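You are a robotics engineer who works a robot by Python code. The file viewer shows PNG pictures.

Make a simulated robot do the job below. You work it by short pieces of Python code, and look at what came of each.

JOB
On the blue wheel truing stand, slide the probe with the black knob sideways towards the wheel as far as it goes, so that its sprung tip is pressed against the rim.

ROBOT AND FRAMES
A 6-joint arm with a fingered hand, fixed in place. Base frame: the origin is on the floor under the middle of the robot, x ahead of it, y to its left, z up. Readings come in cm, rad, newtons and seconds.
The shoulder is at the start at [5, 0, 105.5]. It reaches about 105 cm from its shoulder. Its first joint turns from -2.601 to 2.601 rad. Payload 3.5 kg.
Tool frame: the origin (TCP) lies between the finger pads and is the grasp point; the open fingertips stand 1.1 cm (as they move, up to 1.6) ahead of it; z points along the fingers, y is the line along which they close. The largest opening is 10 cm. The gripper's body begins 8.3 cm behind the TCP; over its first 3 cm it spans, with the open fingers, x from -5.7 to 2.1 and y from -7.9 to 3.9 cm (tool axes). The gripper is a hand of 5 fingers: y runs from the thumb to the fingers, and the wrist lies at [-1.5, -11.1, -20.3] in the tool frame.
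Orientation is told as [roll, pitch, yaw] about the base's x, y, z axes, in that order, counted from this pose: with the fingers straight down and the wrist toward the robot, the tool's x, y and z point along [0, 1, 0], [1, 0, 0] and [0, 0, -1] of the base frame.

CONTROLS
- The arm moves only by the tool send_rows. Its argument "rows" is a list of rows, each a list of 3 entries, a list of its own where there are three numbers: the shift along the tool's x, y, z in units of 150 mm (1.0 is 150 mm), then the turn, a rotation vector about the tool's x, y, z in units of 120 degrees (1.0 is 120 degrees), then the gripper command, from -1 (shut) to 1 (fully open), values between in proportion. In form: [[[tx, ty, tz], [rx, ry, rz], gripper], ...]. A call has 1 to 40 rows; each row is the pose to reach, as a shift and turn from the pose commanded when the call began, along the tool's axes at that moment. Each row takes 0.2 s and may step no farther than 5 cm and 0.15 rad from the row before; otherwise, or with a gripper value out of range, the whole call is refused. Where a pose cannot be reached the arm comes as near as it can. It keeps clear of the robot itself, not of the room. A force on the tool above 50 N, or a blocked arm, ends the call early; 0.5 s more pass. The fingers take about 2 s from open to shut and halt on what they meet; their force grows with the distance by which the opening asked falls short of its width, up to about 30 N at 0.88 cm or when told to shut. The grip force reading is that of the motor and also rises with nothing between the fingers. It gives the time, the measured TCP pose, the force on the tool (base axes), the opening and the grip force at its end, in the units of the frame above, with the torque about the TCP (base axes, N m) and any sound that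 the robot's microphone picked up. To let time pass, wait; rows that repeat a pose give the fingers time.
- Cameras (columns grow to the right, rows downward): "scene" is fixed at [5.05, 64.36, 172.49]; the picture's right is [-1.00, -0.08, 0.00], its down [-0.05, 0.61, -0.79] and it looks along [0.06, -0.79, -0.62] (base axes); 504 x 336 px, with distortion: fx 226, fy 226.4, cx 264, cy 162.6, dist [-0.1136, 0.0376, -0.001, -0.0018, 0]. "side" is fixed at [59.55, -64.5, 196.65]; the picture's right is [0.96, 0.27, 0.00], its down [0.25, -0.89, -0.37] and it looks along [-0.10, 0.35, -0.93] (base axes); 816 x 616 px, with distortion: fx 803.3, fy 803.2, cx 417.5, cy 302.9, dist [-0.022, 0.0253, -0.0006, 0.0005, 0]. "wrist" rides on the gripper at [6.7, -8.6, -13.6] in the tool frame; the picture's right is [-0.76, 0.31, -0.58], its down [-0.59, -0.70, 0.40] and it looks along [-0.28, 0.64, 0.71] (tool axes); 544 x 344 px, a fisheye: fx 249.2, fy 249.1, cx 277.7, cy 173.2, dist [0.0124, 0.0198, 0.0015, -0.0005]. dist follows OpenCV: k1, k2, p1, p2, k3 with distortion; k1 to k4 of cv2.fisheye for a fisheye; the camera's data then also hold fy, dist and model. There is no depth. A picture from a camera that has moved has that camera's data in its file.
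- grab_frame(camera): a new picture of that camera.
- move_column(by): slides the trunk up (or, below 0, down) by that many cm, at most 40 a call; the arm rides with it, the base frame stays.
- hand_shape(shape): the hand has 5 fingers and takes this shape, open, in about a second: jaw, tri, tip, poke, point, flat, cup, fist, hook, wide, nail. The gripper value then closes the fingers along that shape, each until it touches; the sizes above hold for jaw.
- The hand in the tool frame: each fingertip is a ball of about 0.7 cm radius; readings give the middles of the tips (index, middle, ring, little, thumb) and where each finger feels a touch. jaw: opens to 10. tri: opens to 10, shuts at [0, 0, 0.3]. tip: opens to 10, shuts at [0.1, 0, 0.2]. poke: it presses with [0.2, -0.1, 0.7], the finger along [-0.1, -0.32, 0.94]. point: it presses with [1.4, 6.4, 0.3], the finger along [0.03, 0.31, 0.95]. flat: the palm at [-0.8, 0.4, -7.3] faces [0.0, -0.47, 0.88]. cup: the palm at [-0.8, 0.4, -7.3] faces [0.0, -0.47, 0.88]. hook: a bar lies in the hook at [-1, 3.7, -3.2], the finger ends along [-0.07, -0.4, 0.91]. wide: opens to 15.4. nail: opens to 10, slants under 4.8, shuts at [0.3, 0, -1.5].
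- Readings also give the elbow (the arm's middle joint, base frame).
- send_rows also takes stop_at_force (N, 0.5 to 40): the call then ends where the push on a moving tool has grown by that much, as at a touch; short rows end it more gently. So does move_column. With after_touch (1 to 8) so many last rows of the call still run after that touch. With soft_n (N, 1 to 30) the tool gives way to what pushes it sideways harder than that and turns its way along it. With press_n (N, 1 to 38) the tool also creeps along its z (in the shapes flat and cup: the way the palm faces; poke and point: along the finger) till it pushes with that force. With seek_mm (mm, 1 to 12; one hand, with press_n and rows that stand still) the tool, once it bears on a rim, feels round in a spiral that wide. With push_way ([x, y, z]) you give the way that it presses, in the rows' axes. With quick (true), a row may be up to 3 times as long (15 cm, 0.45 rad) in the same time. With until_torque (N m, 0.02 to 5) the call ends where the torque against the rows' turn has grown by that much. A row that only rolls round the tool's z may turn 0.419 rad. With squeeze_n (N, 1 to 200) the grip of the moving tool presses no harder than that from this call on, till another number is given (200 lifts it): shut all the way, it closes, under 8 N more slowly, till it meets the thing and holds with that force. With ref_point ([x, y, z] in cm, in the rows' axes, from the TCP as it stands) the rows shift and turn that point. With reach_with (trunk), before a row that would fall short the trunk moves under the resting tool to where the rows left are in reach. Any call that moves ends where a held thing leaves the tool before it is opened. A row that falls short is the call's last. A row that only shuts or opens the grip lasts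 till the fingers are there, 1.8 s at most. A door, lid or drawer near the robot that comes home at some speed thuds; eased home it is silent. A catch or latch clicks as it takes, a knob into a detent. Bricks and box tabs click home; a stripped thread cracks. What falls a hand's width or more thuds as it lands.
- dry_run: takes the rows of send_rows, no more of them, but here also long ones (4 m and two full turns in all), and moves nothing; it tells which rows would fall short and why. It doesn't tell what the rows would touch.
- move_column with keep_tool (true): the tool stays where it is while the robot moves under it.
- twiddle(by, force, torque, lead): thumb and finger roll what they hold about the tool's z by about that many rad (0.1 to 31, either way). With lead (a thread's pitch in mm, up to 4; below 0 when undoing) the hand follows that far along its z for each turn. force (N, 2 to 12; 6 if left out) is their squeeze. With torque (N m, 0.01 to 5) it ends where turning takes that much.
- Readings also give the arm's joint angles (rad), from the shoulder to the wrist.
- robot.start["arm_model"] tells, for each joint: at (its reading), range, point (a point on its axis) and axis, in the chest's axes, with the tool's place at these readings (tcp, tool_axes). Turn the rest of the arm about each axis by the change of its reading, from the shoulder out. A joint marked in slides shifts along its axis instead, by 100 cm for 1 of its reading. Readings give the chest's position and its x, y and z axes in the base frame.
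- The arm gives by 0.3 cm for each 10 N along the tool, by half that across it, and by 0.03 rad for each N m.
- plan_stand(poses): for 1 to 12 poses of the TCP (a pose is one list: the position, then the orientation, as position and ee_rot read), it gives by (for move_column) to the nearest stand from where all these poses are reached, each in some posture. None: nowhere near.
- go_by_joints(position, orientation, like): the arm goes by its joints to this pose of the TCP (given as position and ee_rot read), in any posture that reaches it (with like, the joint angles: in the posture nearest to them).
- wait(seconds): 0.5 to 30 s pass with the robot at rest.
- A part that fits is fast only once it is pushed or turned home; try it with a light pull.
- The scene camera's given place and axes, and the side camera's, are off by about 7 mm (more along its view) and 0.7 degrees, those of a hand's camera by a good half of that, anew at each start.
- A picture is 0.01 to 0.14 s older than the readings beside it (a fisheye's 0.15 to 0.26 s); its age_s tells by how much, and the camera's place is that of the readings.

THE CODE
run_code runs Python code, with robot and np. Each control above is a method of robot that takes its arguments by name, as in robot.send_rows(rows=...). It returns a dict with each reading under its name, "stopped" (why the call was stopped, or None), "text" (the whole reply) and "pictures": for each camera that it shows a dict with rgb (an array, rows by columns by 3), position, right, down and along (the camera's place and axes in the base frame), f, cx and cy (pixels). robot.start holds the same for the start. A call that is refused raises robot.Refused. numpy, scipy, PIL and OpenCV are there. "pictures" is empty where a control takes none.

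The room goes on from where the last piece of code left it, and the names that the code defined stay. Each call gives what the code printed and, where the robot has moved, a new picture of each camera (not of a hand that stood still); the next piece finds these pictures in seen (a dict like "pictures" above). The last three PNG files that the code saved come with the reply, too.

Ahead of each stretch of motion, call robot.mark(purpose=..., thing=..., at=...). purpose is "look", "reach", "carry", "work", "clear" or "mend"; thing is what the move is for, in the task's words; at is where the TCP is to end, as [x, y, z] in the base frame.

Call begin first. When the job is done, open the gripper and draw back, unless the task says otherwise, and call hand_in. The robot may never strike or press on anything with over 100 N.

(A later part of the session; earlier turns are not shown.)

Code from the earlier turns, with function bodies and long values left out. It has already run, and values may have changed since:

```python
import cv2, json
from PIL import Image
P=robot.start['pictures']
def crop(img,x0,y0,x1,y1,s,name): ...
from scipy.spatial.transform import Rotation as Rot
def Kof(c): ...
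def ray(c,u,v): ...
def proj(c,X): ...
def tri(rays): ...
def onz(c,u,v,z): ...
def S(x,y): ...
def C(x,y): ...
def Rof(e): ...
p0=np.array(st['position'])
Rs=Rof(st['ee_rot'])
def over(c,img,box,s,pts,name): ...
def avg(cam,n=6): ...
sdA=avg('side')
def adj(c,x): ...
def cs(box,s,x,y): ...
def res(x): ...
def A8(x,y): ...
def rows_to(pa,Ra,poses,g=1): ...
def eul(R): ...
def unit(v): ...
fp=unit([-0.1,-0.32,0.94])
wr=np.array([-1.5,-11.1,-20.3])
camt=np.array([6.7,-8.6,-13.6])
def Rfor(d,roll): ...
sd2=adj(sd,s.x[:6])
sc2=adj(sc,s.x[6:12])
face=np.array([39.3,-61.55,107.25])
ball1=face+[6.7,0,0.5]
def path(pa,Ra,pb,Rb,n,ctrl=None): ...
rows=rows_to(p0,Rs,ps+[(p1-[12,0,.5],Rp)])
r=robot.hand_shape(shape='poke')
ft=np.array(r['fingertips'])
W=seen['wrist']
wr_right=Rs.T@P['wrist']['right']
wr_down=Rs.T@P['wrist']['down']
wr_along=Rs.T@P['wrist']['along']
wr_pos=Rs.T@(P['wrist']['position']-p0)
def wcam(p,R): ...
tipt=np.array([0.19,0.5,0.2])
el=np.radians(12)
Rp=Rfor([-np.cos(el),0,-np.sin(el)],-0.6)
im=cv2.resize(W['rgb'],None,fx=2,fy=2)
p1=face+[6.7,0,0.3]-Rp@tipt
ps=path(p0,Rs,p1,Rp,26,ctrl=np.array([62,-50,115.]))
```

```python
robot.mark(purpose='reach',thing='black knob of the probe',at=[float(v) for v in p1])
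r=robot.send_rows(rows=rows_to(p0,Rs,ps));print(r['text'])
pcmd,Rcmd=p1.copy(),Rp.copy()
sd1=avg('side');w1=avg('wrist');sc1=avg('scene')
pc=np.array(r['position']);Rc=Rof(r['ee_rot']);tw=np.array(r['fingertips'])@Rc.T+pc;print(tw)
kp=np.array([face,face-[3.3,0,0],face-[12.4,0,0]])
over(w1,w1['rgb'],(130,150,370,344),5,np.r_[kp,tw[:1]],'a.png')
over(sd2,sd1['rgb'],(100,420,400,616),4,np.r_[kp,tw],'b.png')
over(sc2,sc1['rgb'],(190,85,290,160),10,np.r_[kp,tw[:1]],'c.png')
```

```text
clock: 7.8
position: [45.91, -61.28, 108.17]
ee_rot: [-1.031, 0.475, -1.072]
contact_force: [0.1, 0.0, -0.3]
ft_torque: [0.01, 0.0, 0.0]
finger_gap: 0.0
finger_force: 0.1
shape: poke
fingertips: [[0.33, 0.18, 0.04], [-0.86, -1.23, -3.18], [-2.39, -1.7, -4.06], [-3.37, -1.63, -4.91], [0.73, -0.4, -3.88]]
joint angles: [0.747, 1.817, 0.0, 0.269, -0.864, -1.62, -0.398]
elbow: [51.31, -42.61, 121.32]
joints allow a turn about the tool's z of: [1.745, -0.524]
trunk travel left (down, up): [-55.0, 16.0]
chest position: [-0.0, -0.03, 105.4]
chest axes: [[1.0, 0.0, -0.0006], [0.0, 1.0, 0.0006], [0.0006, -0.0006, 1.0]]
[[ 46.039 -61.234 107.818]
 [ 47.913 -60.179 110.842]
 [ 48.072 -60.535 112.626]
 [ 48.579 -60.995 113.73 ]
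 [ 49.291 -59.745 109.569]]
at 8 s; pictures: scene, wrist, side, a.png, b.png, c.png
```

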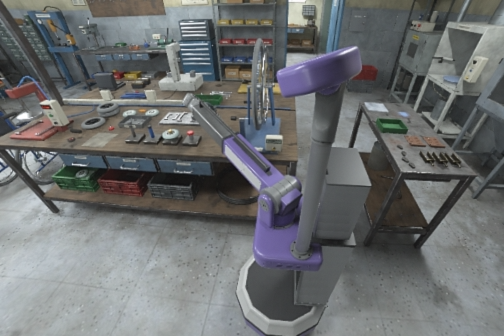

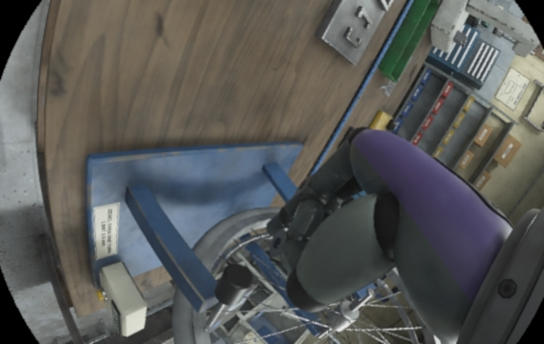

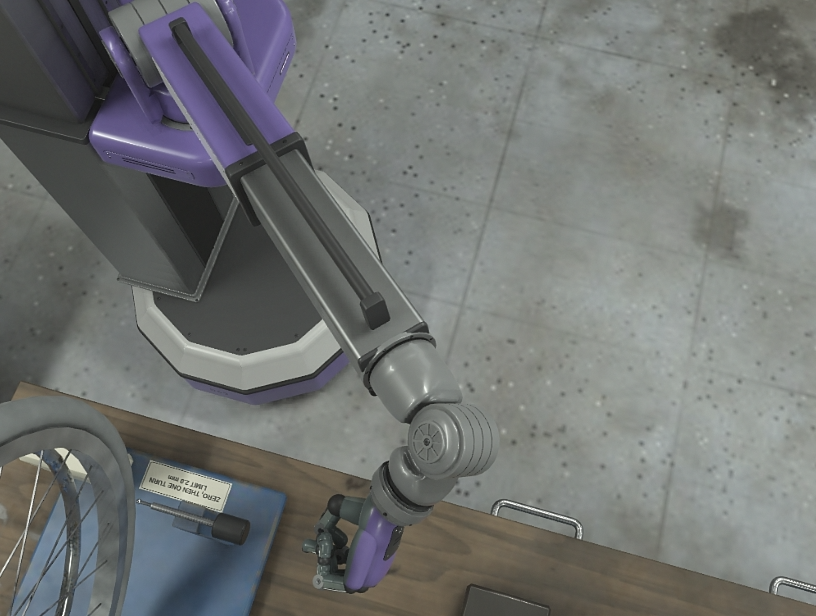

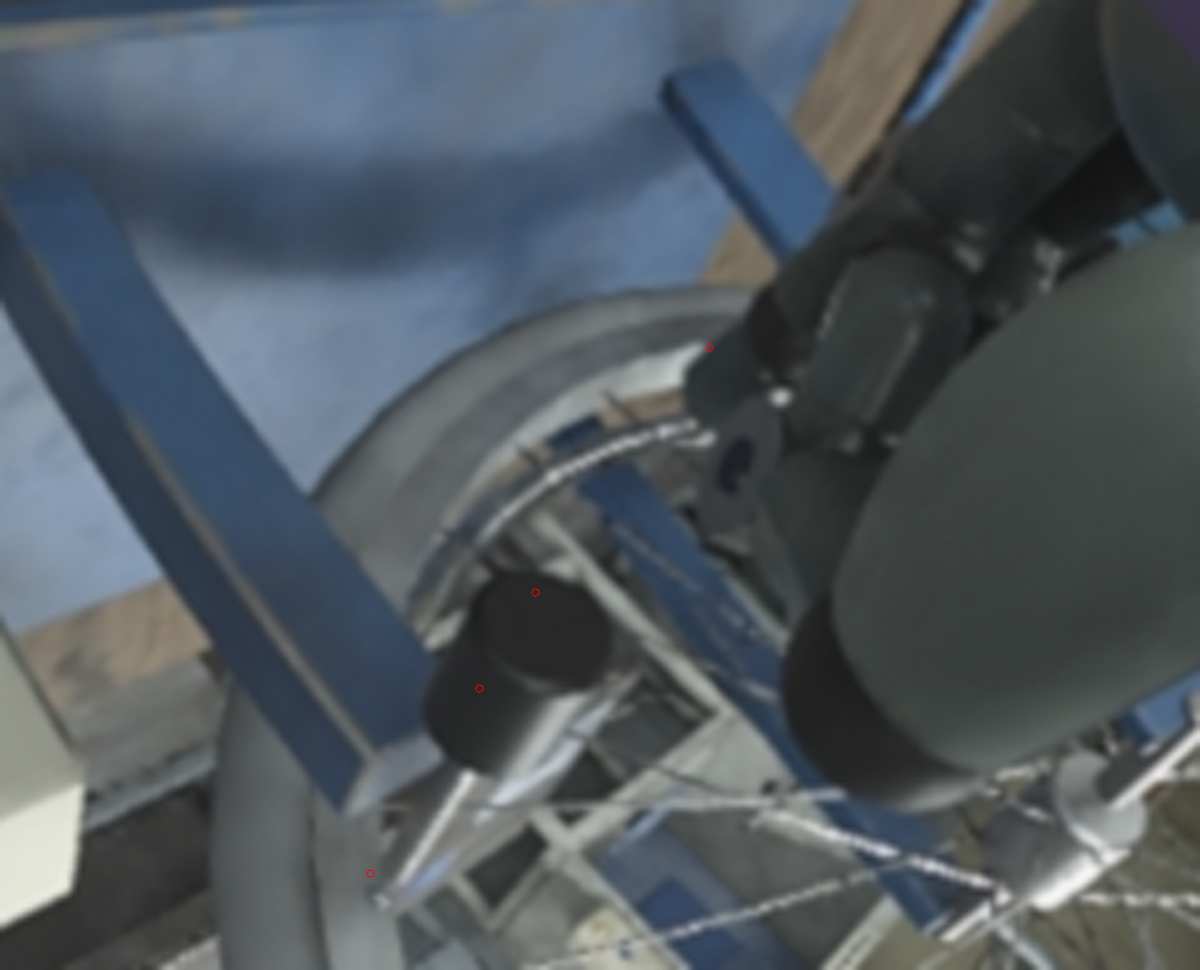

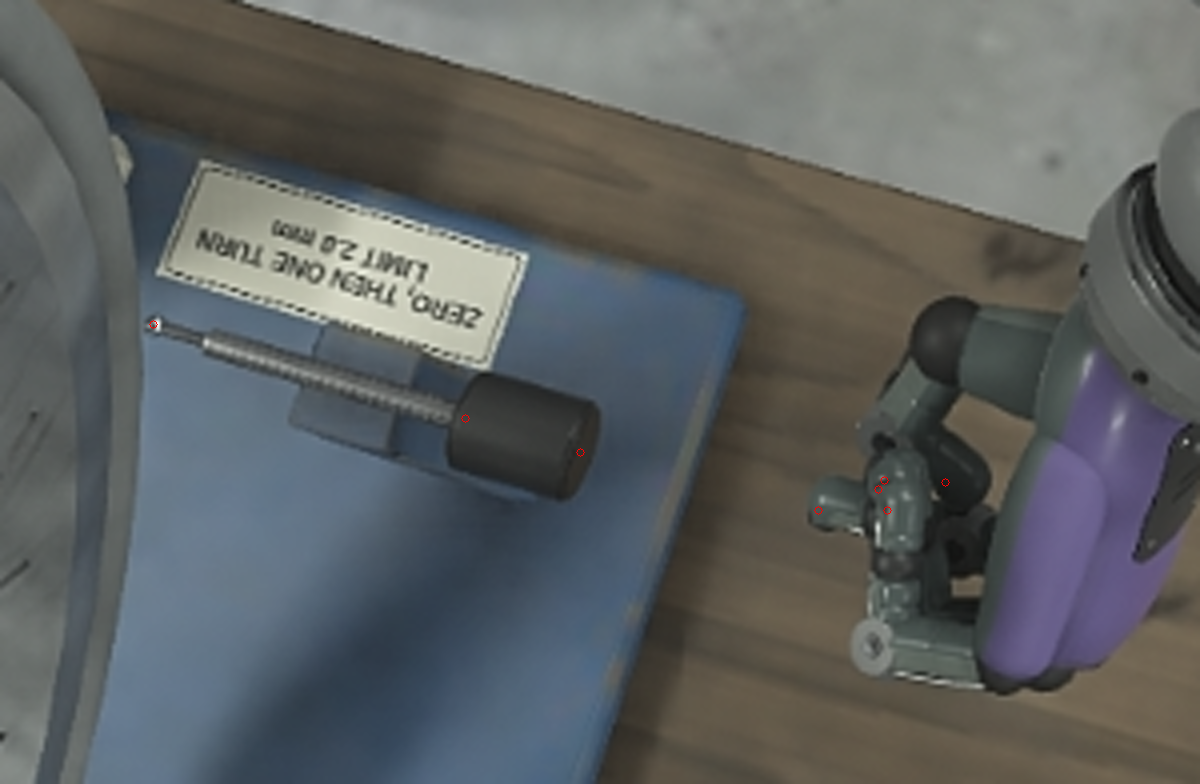

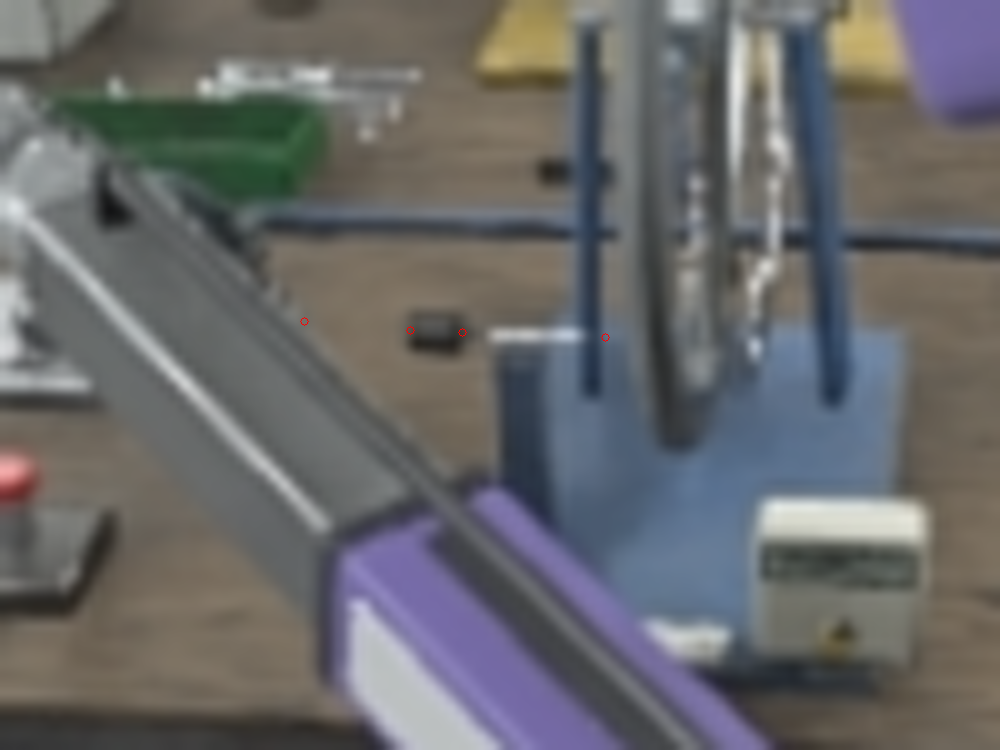

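```python
wf=np.array(cs((130,150),5,546,631));wt=np.array(cs((130,150),5,722,388))
sf=np.array(cs((100,420),4,581,452));stp=np.array(cs((100,420),4,832,503))
ow=wt-proj(w1,tw[0])[0];os_=stp-proj(sd2,tw[0])[0];print(ow,os_)
print(tri([ray(w1,*(wf-ow)),ray(sd2,*(sf-os_))]))
print(tri([ray(w1,*(wf-ow*.85)),ray(sd2,*(sf-os_))]))
print('probe tip',tri([ray(w1,*(np.array(cs((130,150),5,382,903))-ow*.7)),ray(sd2,*(np.array(cs((100,420),4,154,324))-os_))]))
```

```text
[2.404 8.138] [ 3.42  -1.762]
(array([ 38.988, -61.804, 107.09 ]), [np.float64(0.002152076482542737), np.float64(0.0021520764825416526)])
(array([ 38.988, -61.782, 107.193]), [np.float64(0.0359592179908331), np.float64(0.035959217990855614)])
probe tip (array([ 26.582, -61.789, 107.23 ]), [np.float64(0.044099452269258856), np.float64(0.04409945226924797)])
at 8 s; pictures: none, as the robot has not moved
```

```python
face=np.array([39.0,-61.8,107.15])
p2=pcmd+(face+[1.4,0,0]-tw[0])
robot.mark(purpose='reach',thing='black knob of the probe',at=[float(v) for v in p2])
r=robot.send_rows(rows=rows_to(pcmd,Rp,path(pcmd,Rp,p2,Rp,6)));print(r['position'],r['contact_force'],r['stopped'])
pcmd=p2.copy()
if not r['stopped']:
    robot.mark(purpose='work',thing='probe with the black knob',at=[float(v) for v in p2-[4,0,0]])
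    r=robot.send_rows(rows=rows_to(pcmd,Rp,[(p2-[0.2*i,0,0],Rp) for i in range(1,29)]),stop_at_force=10);print(r['text'])
def look():
    global sd1,w1,sc1,pc,Rc,tw
    sd1=avg('side');w1=avg('wrist');sc1=avg('scene')
    pc=np.array(r['position']);Rc=Rof(r['ee_rot']);tw=np.array(r['fingertips'])@Rc.T+pc;print(tw[0])
    over(w1,w1['rgb'],(130,150,370,344),5,[],'a.png')
    over(sd2,sd1['rgb'],(80,440,320,600),5,[],'b.png')
    over(sc2,sc1['rgb'],(210,95,290,160),12,[],'c.png')
look()
```

```text
[40.16, -61.87, 107.47] [-0.1, -0.6, -0.4] None
clock: 13.6
position: [37.49, -61.94, 107.52]
ee_rot: [-1.029, 0.475, -1.072]
contact_force: [3.9, -0.2, 0.1]
ft_torque: [0.02, 0.01, 0.04]
finger_gap: 0.0
finger_force: 0.1
shape: poke
fingertips: [[0.3, 0.08, 0.01], [-0.86, -1.23, -3.18], [-2.39, -1.7, -4.06], [-3.37, -1.63, -4.91], [0.73, -0.4, -3.88]]
touch: [[-0.2, 0.32, 0.57], -, -, -, -]
joint angles: [0.84, 1.827, 0.0, 0.215, -0.843, -1.559, -0.464]
elbow: [43.69, -42.74, 120.52]
joints allow a turn about the tool's z of: [1.92, -0.524]
trunk travel left (down, up): [-55.0, 16.0]
chest position: [0.02, -0.04, 105.4]
chest axes: [[1.0, -0.0004, -0.0009], [0.0004, 1.0, 0.0007], [0.0009, -0.0007, 1.0]]
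stopped in row 18: the force on the tool changed by as much as was asked; the commanded pose now lies on the row's line, as far along as the tool got
[ 37.595 -61.827 107.25 ]
at 14 s; pictures: scene, wrist, side, a.png, b.png, c.png
```

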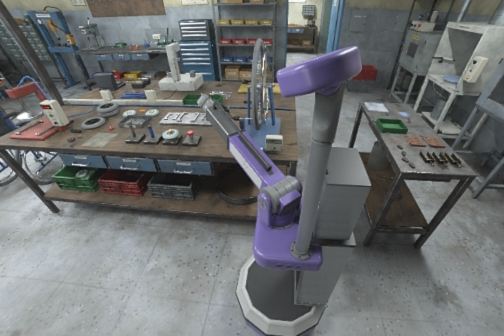

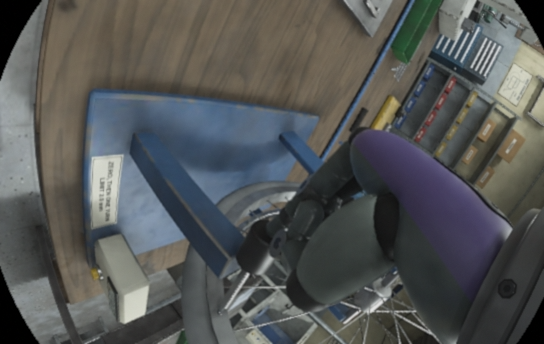

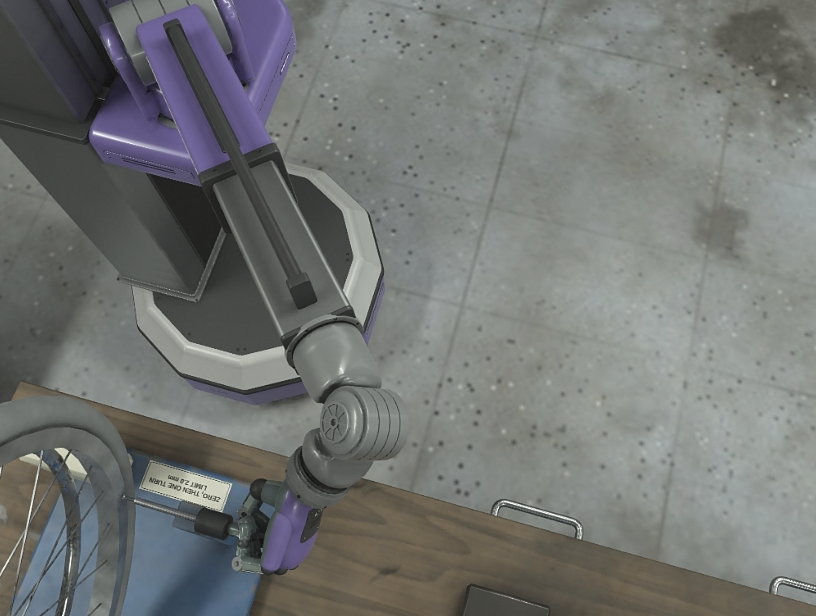

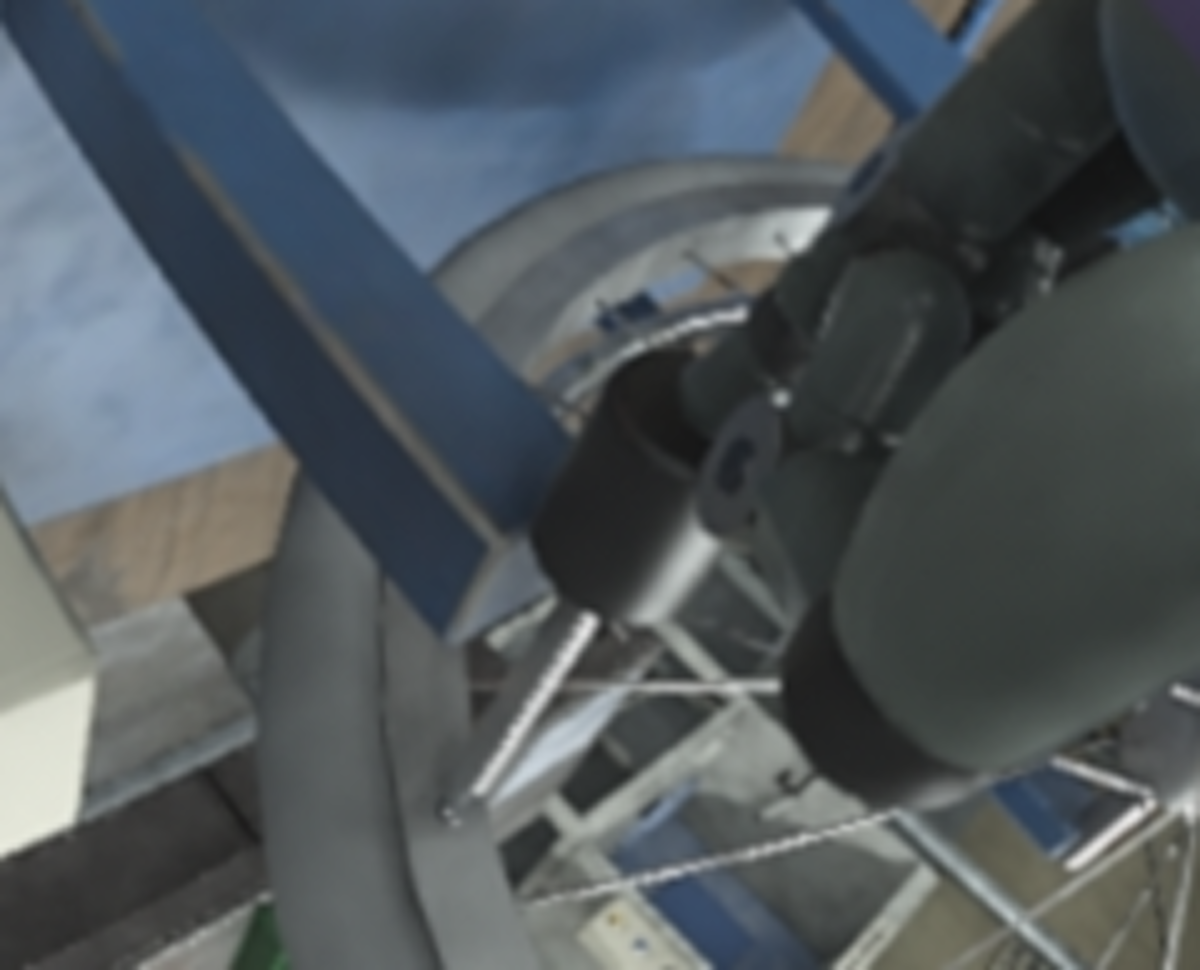

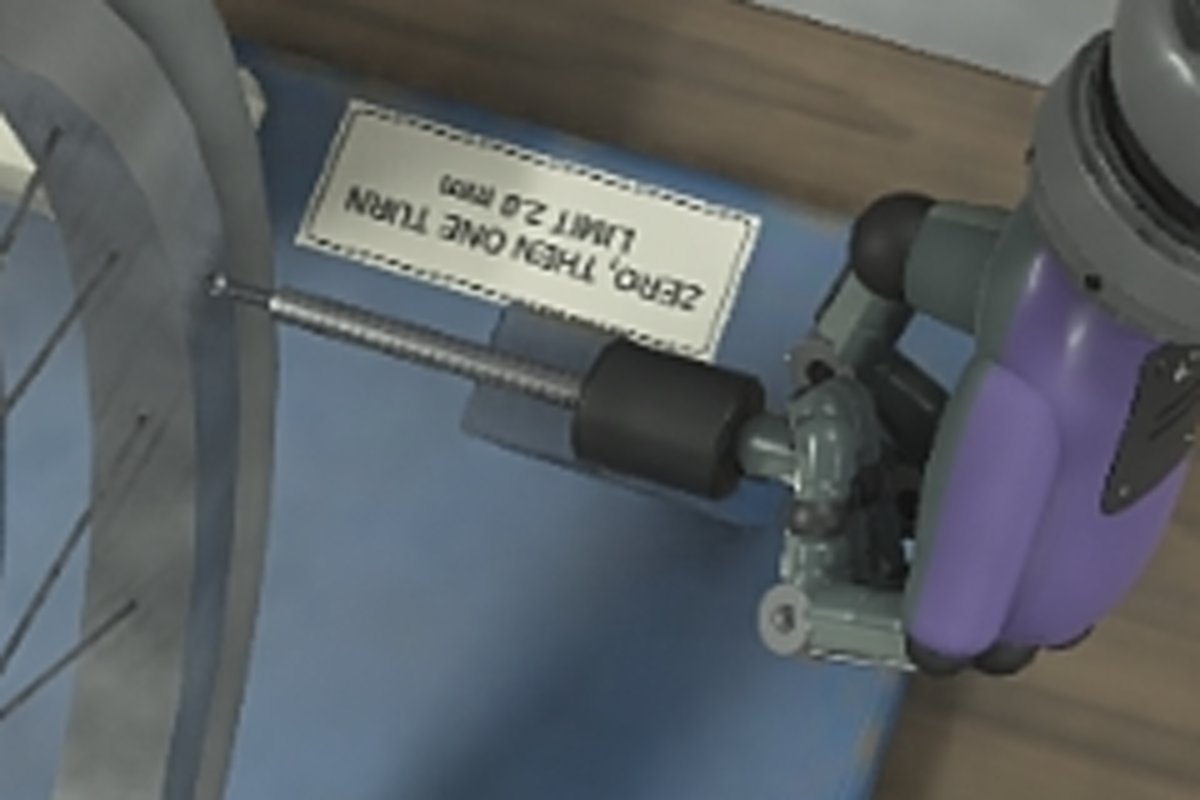

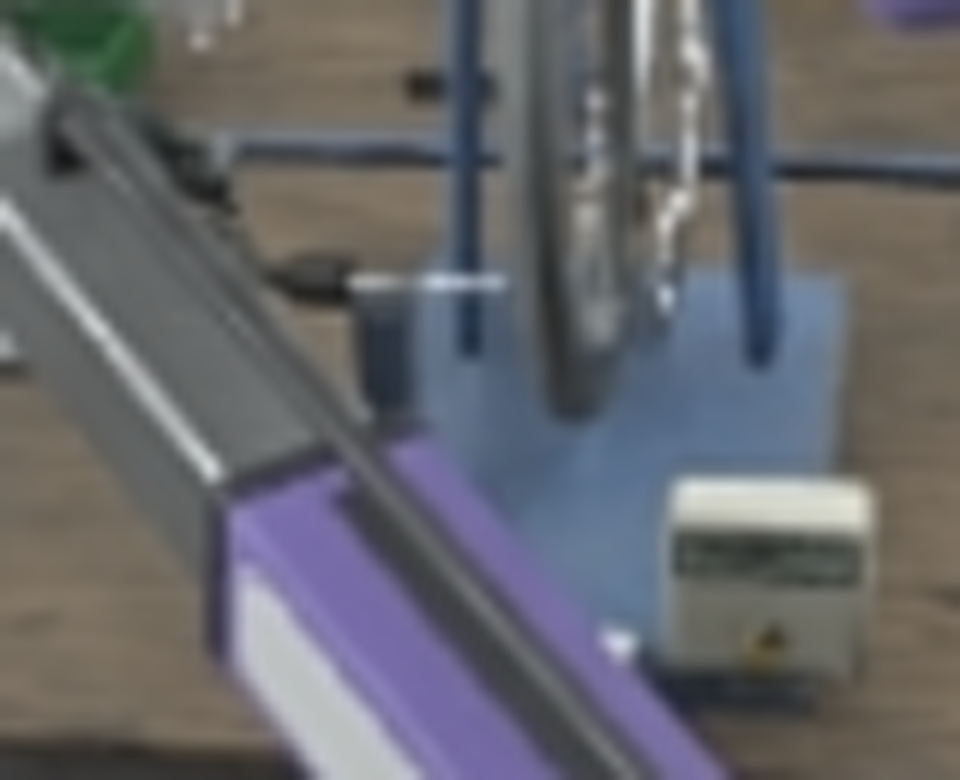

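```python
def rect(img,z=107.2,x0=22,x1=42,y0=-59,y1=-64.5,s=70):
    xs=np.arange(x0,x1,1/s);ys=np.arange(y0,y1,-1/s)
    X,Y=np.meshgrid(xs,ys);uv=proj(sd2,np.stack([X.ravel(),Y.ravel(),np.full(X.size,z)],1))+os_
    return cv2.remap(img,uv[:,0].reshape(X.shape).astype('f4'),uv[:,1].reshape(X.shape).astype('f4'),cv2.INTER_CUBIC)
a=rect(sdA['rgb']);b=rect(avg('side',12)['rgb'])
im=np.vstack([a,b]).copy();im=np.clip(im*1.5,0,255).astype('u1')
for x in range(22,42):
    cv2.line(im,((x-22)*70,375),((x-22)*70,395),(255,255,0),1);cv2.putText(im,str(x),((x-22)*70+2,385),0,.5,(255,255,0))
Image.fromarray(im).save('a.png')
def shift(a,b,xa,xb,ya=90,yb=300):
    t=a[ya:yb,int((xa-22)*70):int((xb-22)*70)]
    m=cv2.matchTemplate(b[ya:yb],t,cv2.TM_CCOEFF_NORMED)[0];return m.argmax()/70+22-xa,m.max()
print('knob',shift(a,b,36,38.8),'rod end',shift(a,b,27.5,29,165,225),'ball',shift(a,b,26.3,27,170,220),'post',shift(a,b,30.2,31.5,230,330))
```

```text
knob (np.float64(-2.299999999999997), np.float32(0.82831705)) rod end (np.float64(-1.9714285714285715), np.float32(0.7971457)) ball (np.float64(-1.8000000000000007), np.float32(0.7760576)) post (np.float64(0.0), np.float32(0.99372333))
at 14 s; pictures: a.png
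```

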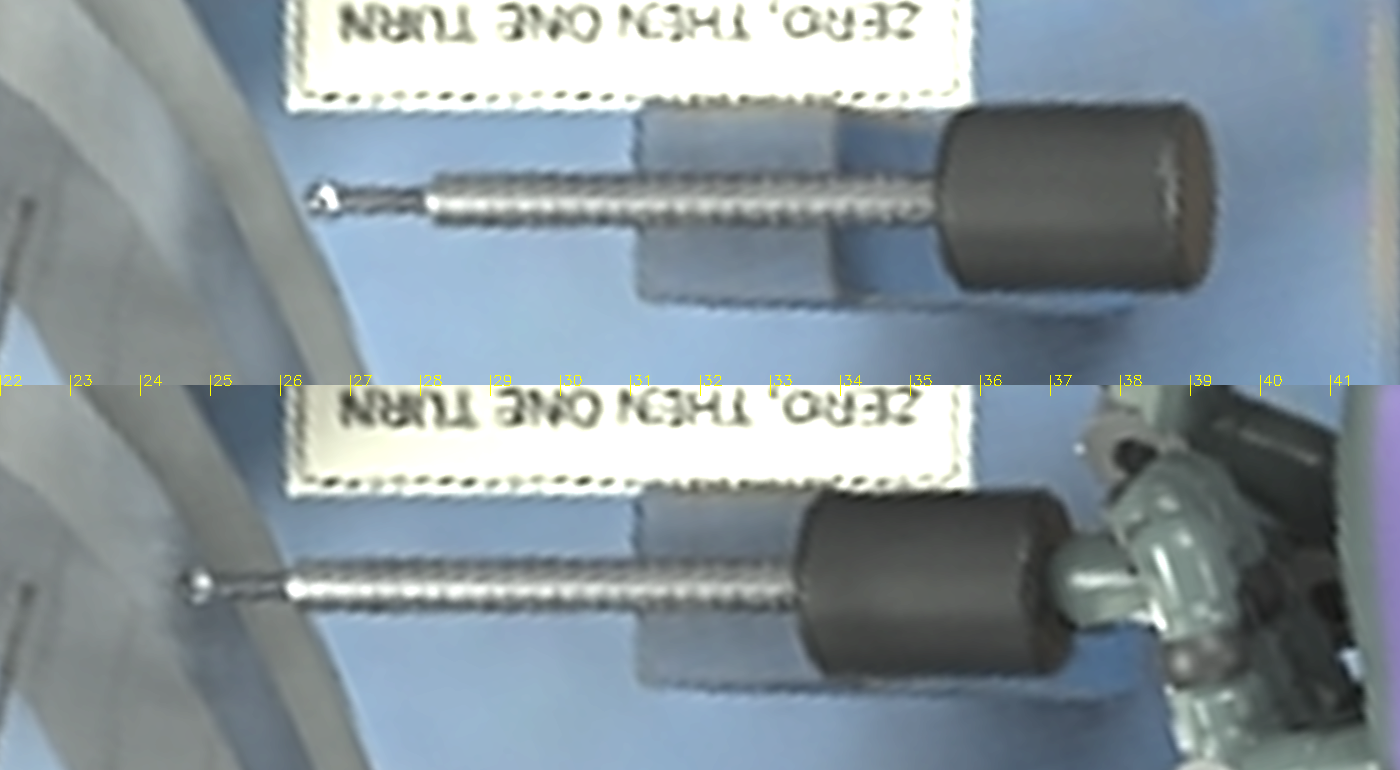

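```python
pa=np.array(r['position']);p3=pa+[13,5,5]
robot.mark(purpose='clear',thing='probe with the black knob',at=[float(v) for v in p3])
r=robot.send_rows(rows=rows_to(pa,Rp,path(pa,Rp,p3,Rp,9,ctrl=pa+[8,0,0])));print(r['position'],r['contact_force'],r['stopped'])
if not r['stopped']:
    r=robot.hand_shape(shape='jaw');print(r['text'])
look()
c=rect(avg('side',12)['rgb'])
im=np.clip(np.vstack([a,b,c])*1.5,0,255).astype('u1');Image.fromarray(im).save('c.png')
print('vs pressed: knob',shift(b,c,33,34.5),'rod end',shift(b,c,25.6,27,165,225),'ball',shift(b,c,24.5,25.2,170,220),'post',shift(a,c,30.2,31.5,230,330))
```

```text
[50.34, -56.99, 112.65] [-0.2, 0.9, -0.7] None
clock: 16.7
position: [50.32, -57.01, 112.63]
ee_rot: [-1.033, 0.476, -1.072]
contact_force: [0.1, -0.3, -0.9]
ft_torque: [-0.01, 0.03, 0.0]
finger_gap: 9.82
finger_force: 0.1
shape: jaw
fingertips: [[0.64, 5.43, 0.03], [-1.09, 5.28, 0.43], [-2.89, 5.14, 0.27], [-4.46, 4.42, -1.59], [-0.07, -5.34, 0.41]]
joint angles: [0.663, 1.871, 0.0, 0.286, -0.887, -1.717, -0.387]
elbow: [55.13, -39.12, 125.05]
trunk travel left (down, up): [-55.0, 16.0]
chest position: [0.02, -0.02, 105.4]
chest axes: [[1.0, 0.0, -0.0007], [0.0, 1.0, 0.0005], [0.0007, -0.0005, 1.0]]
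[ 52.77  -60.876 109.64 ]
vs pressed: knob (np.float64(0.0), np.float32(0.9901935)) rod end (np.float64(0.0), np.float32(0.9974492)) ball (np.float64(0.0), np.float32(0.98997587)) post (np.float64(0.0), np.float32(0.9950388))
at 17 s; pictures: scene, wrist, side, a.png, b.png, c.png
```

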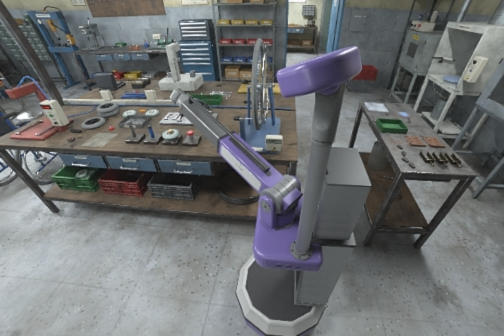

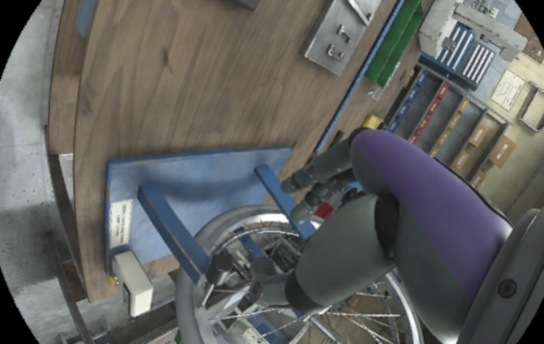

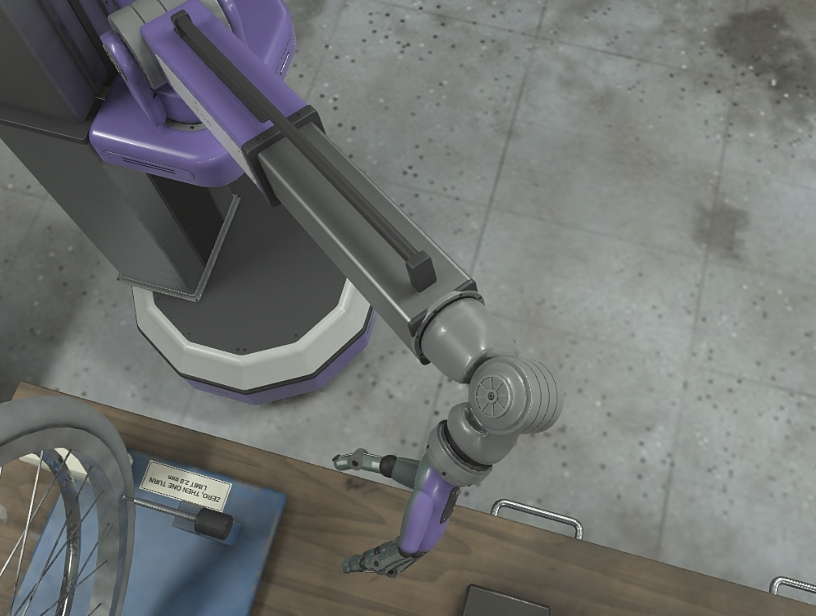

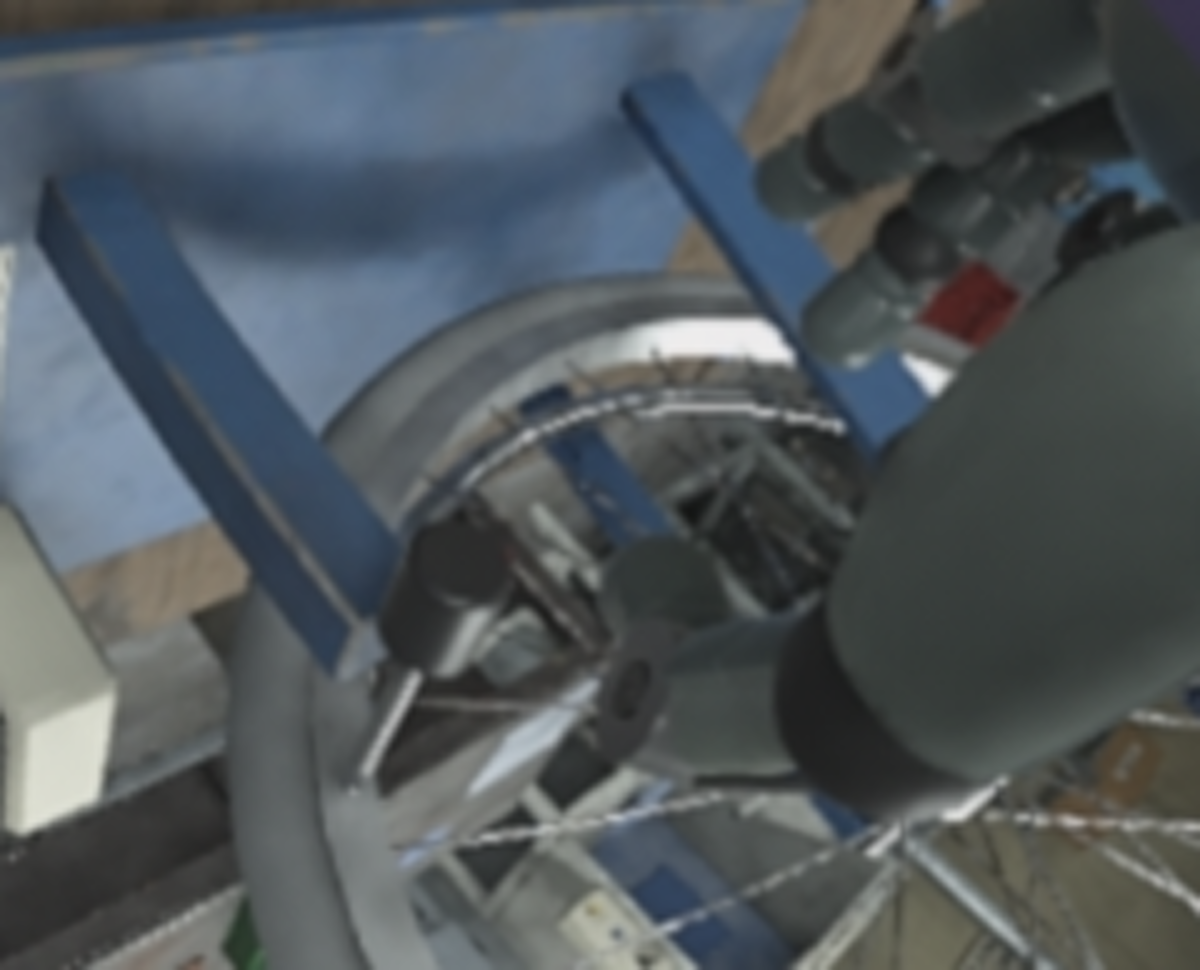

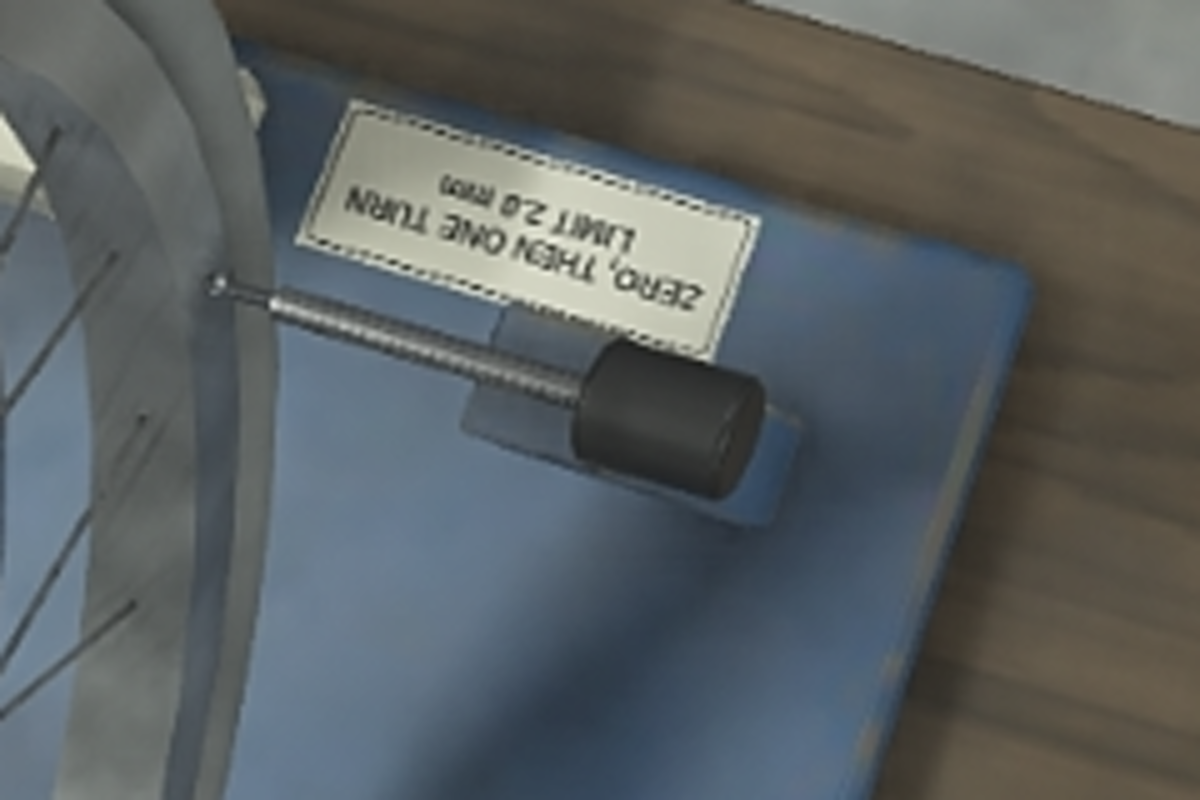

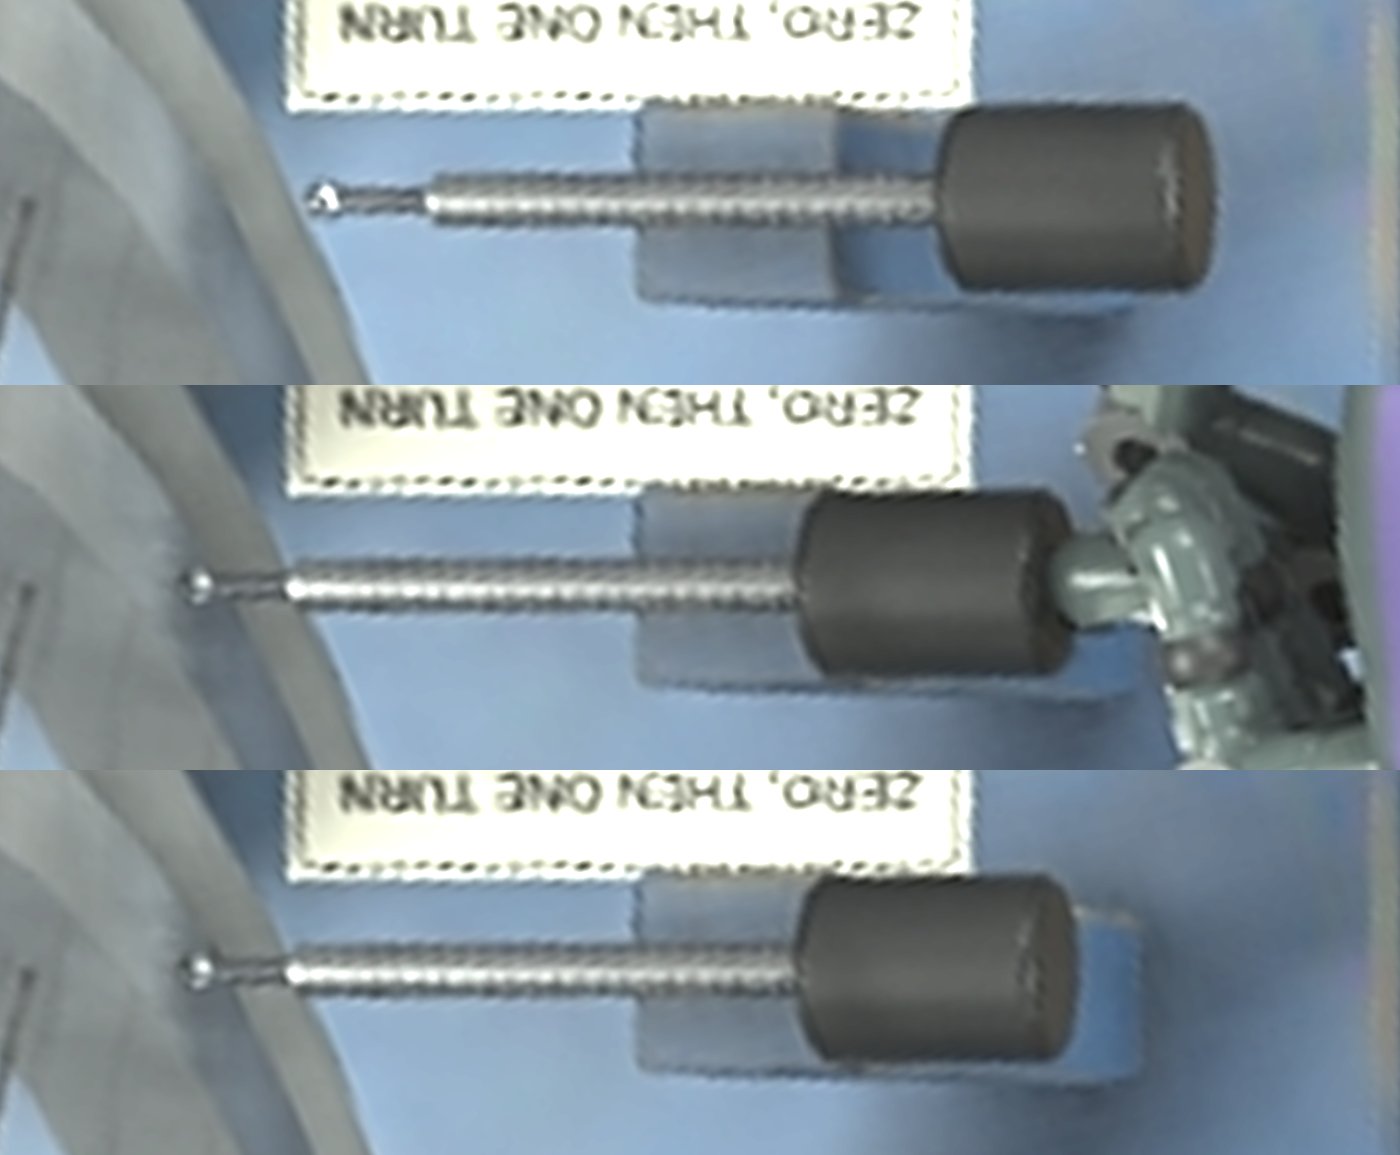

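Request:
hand_in()

```text
Handed in.
```

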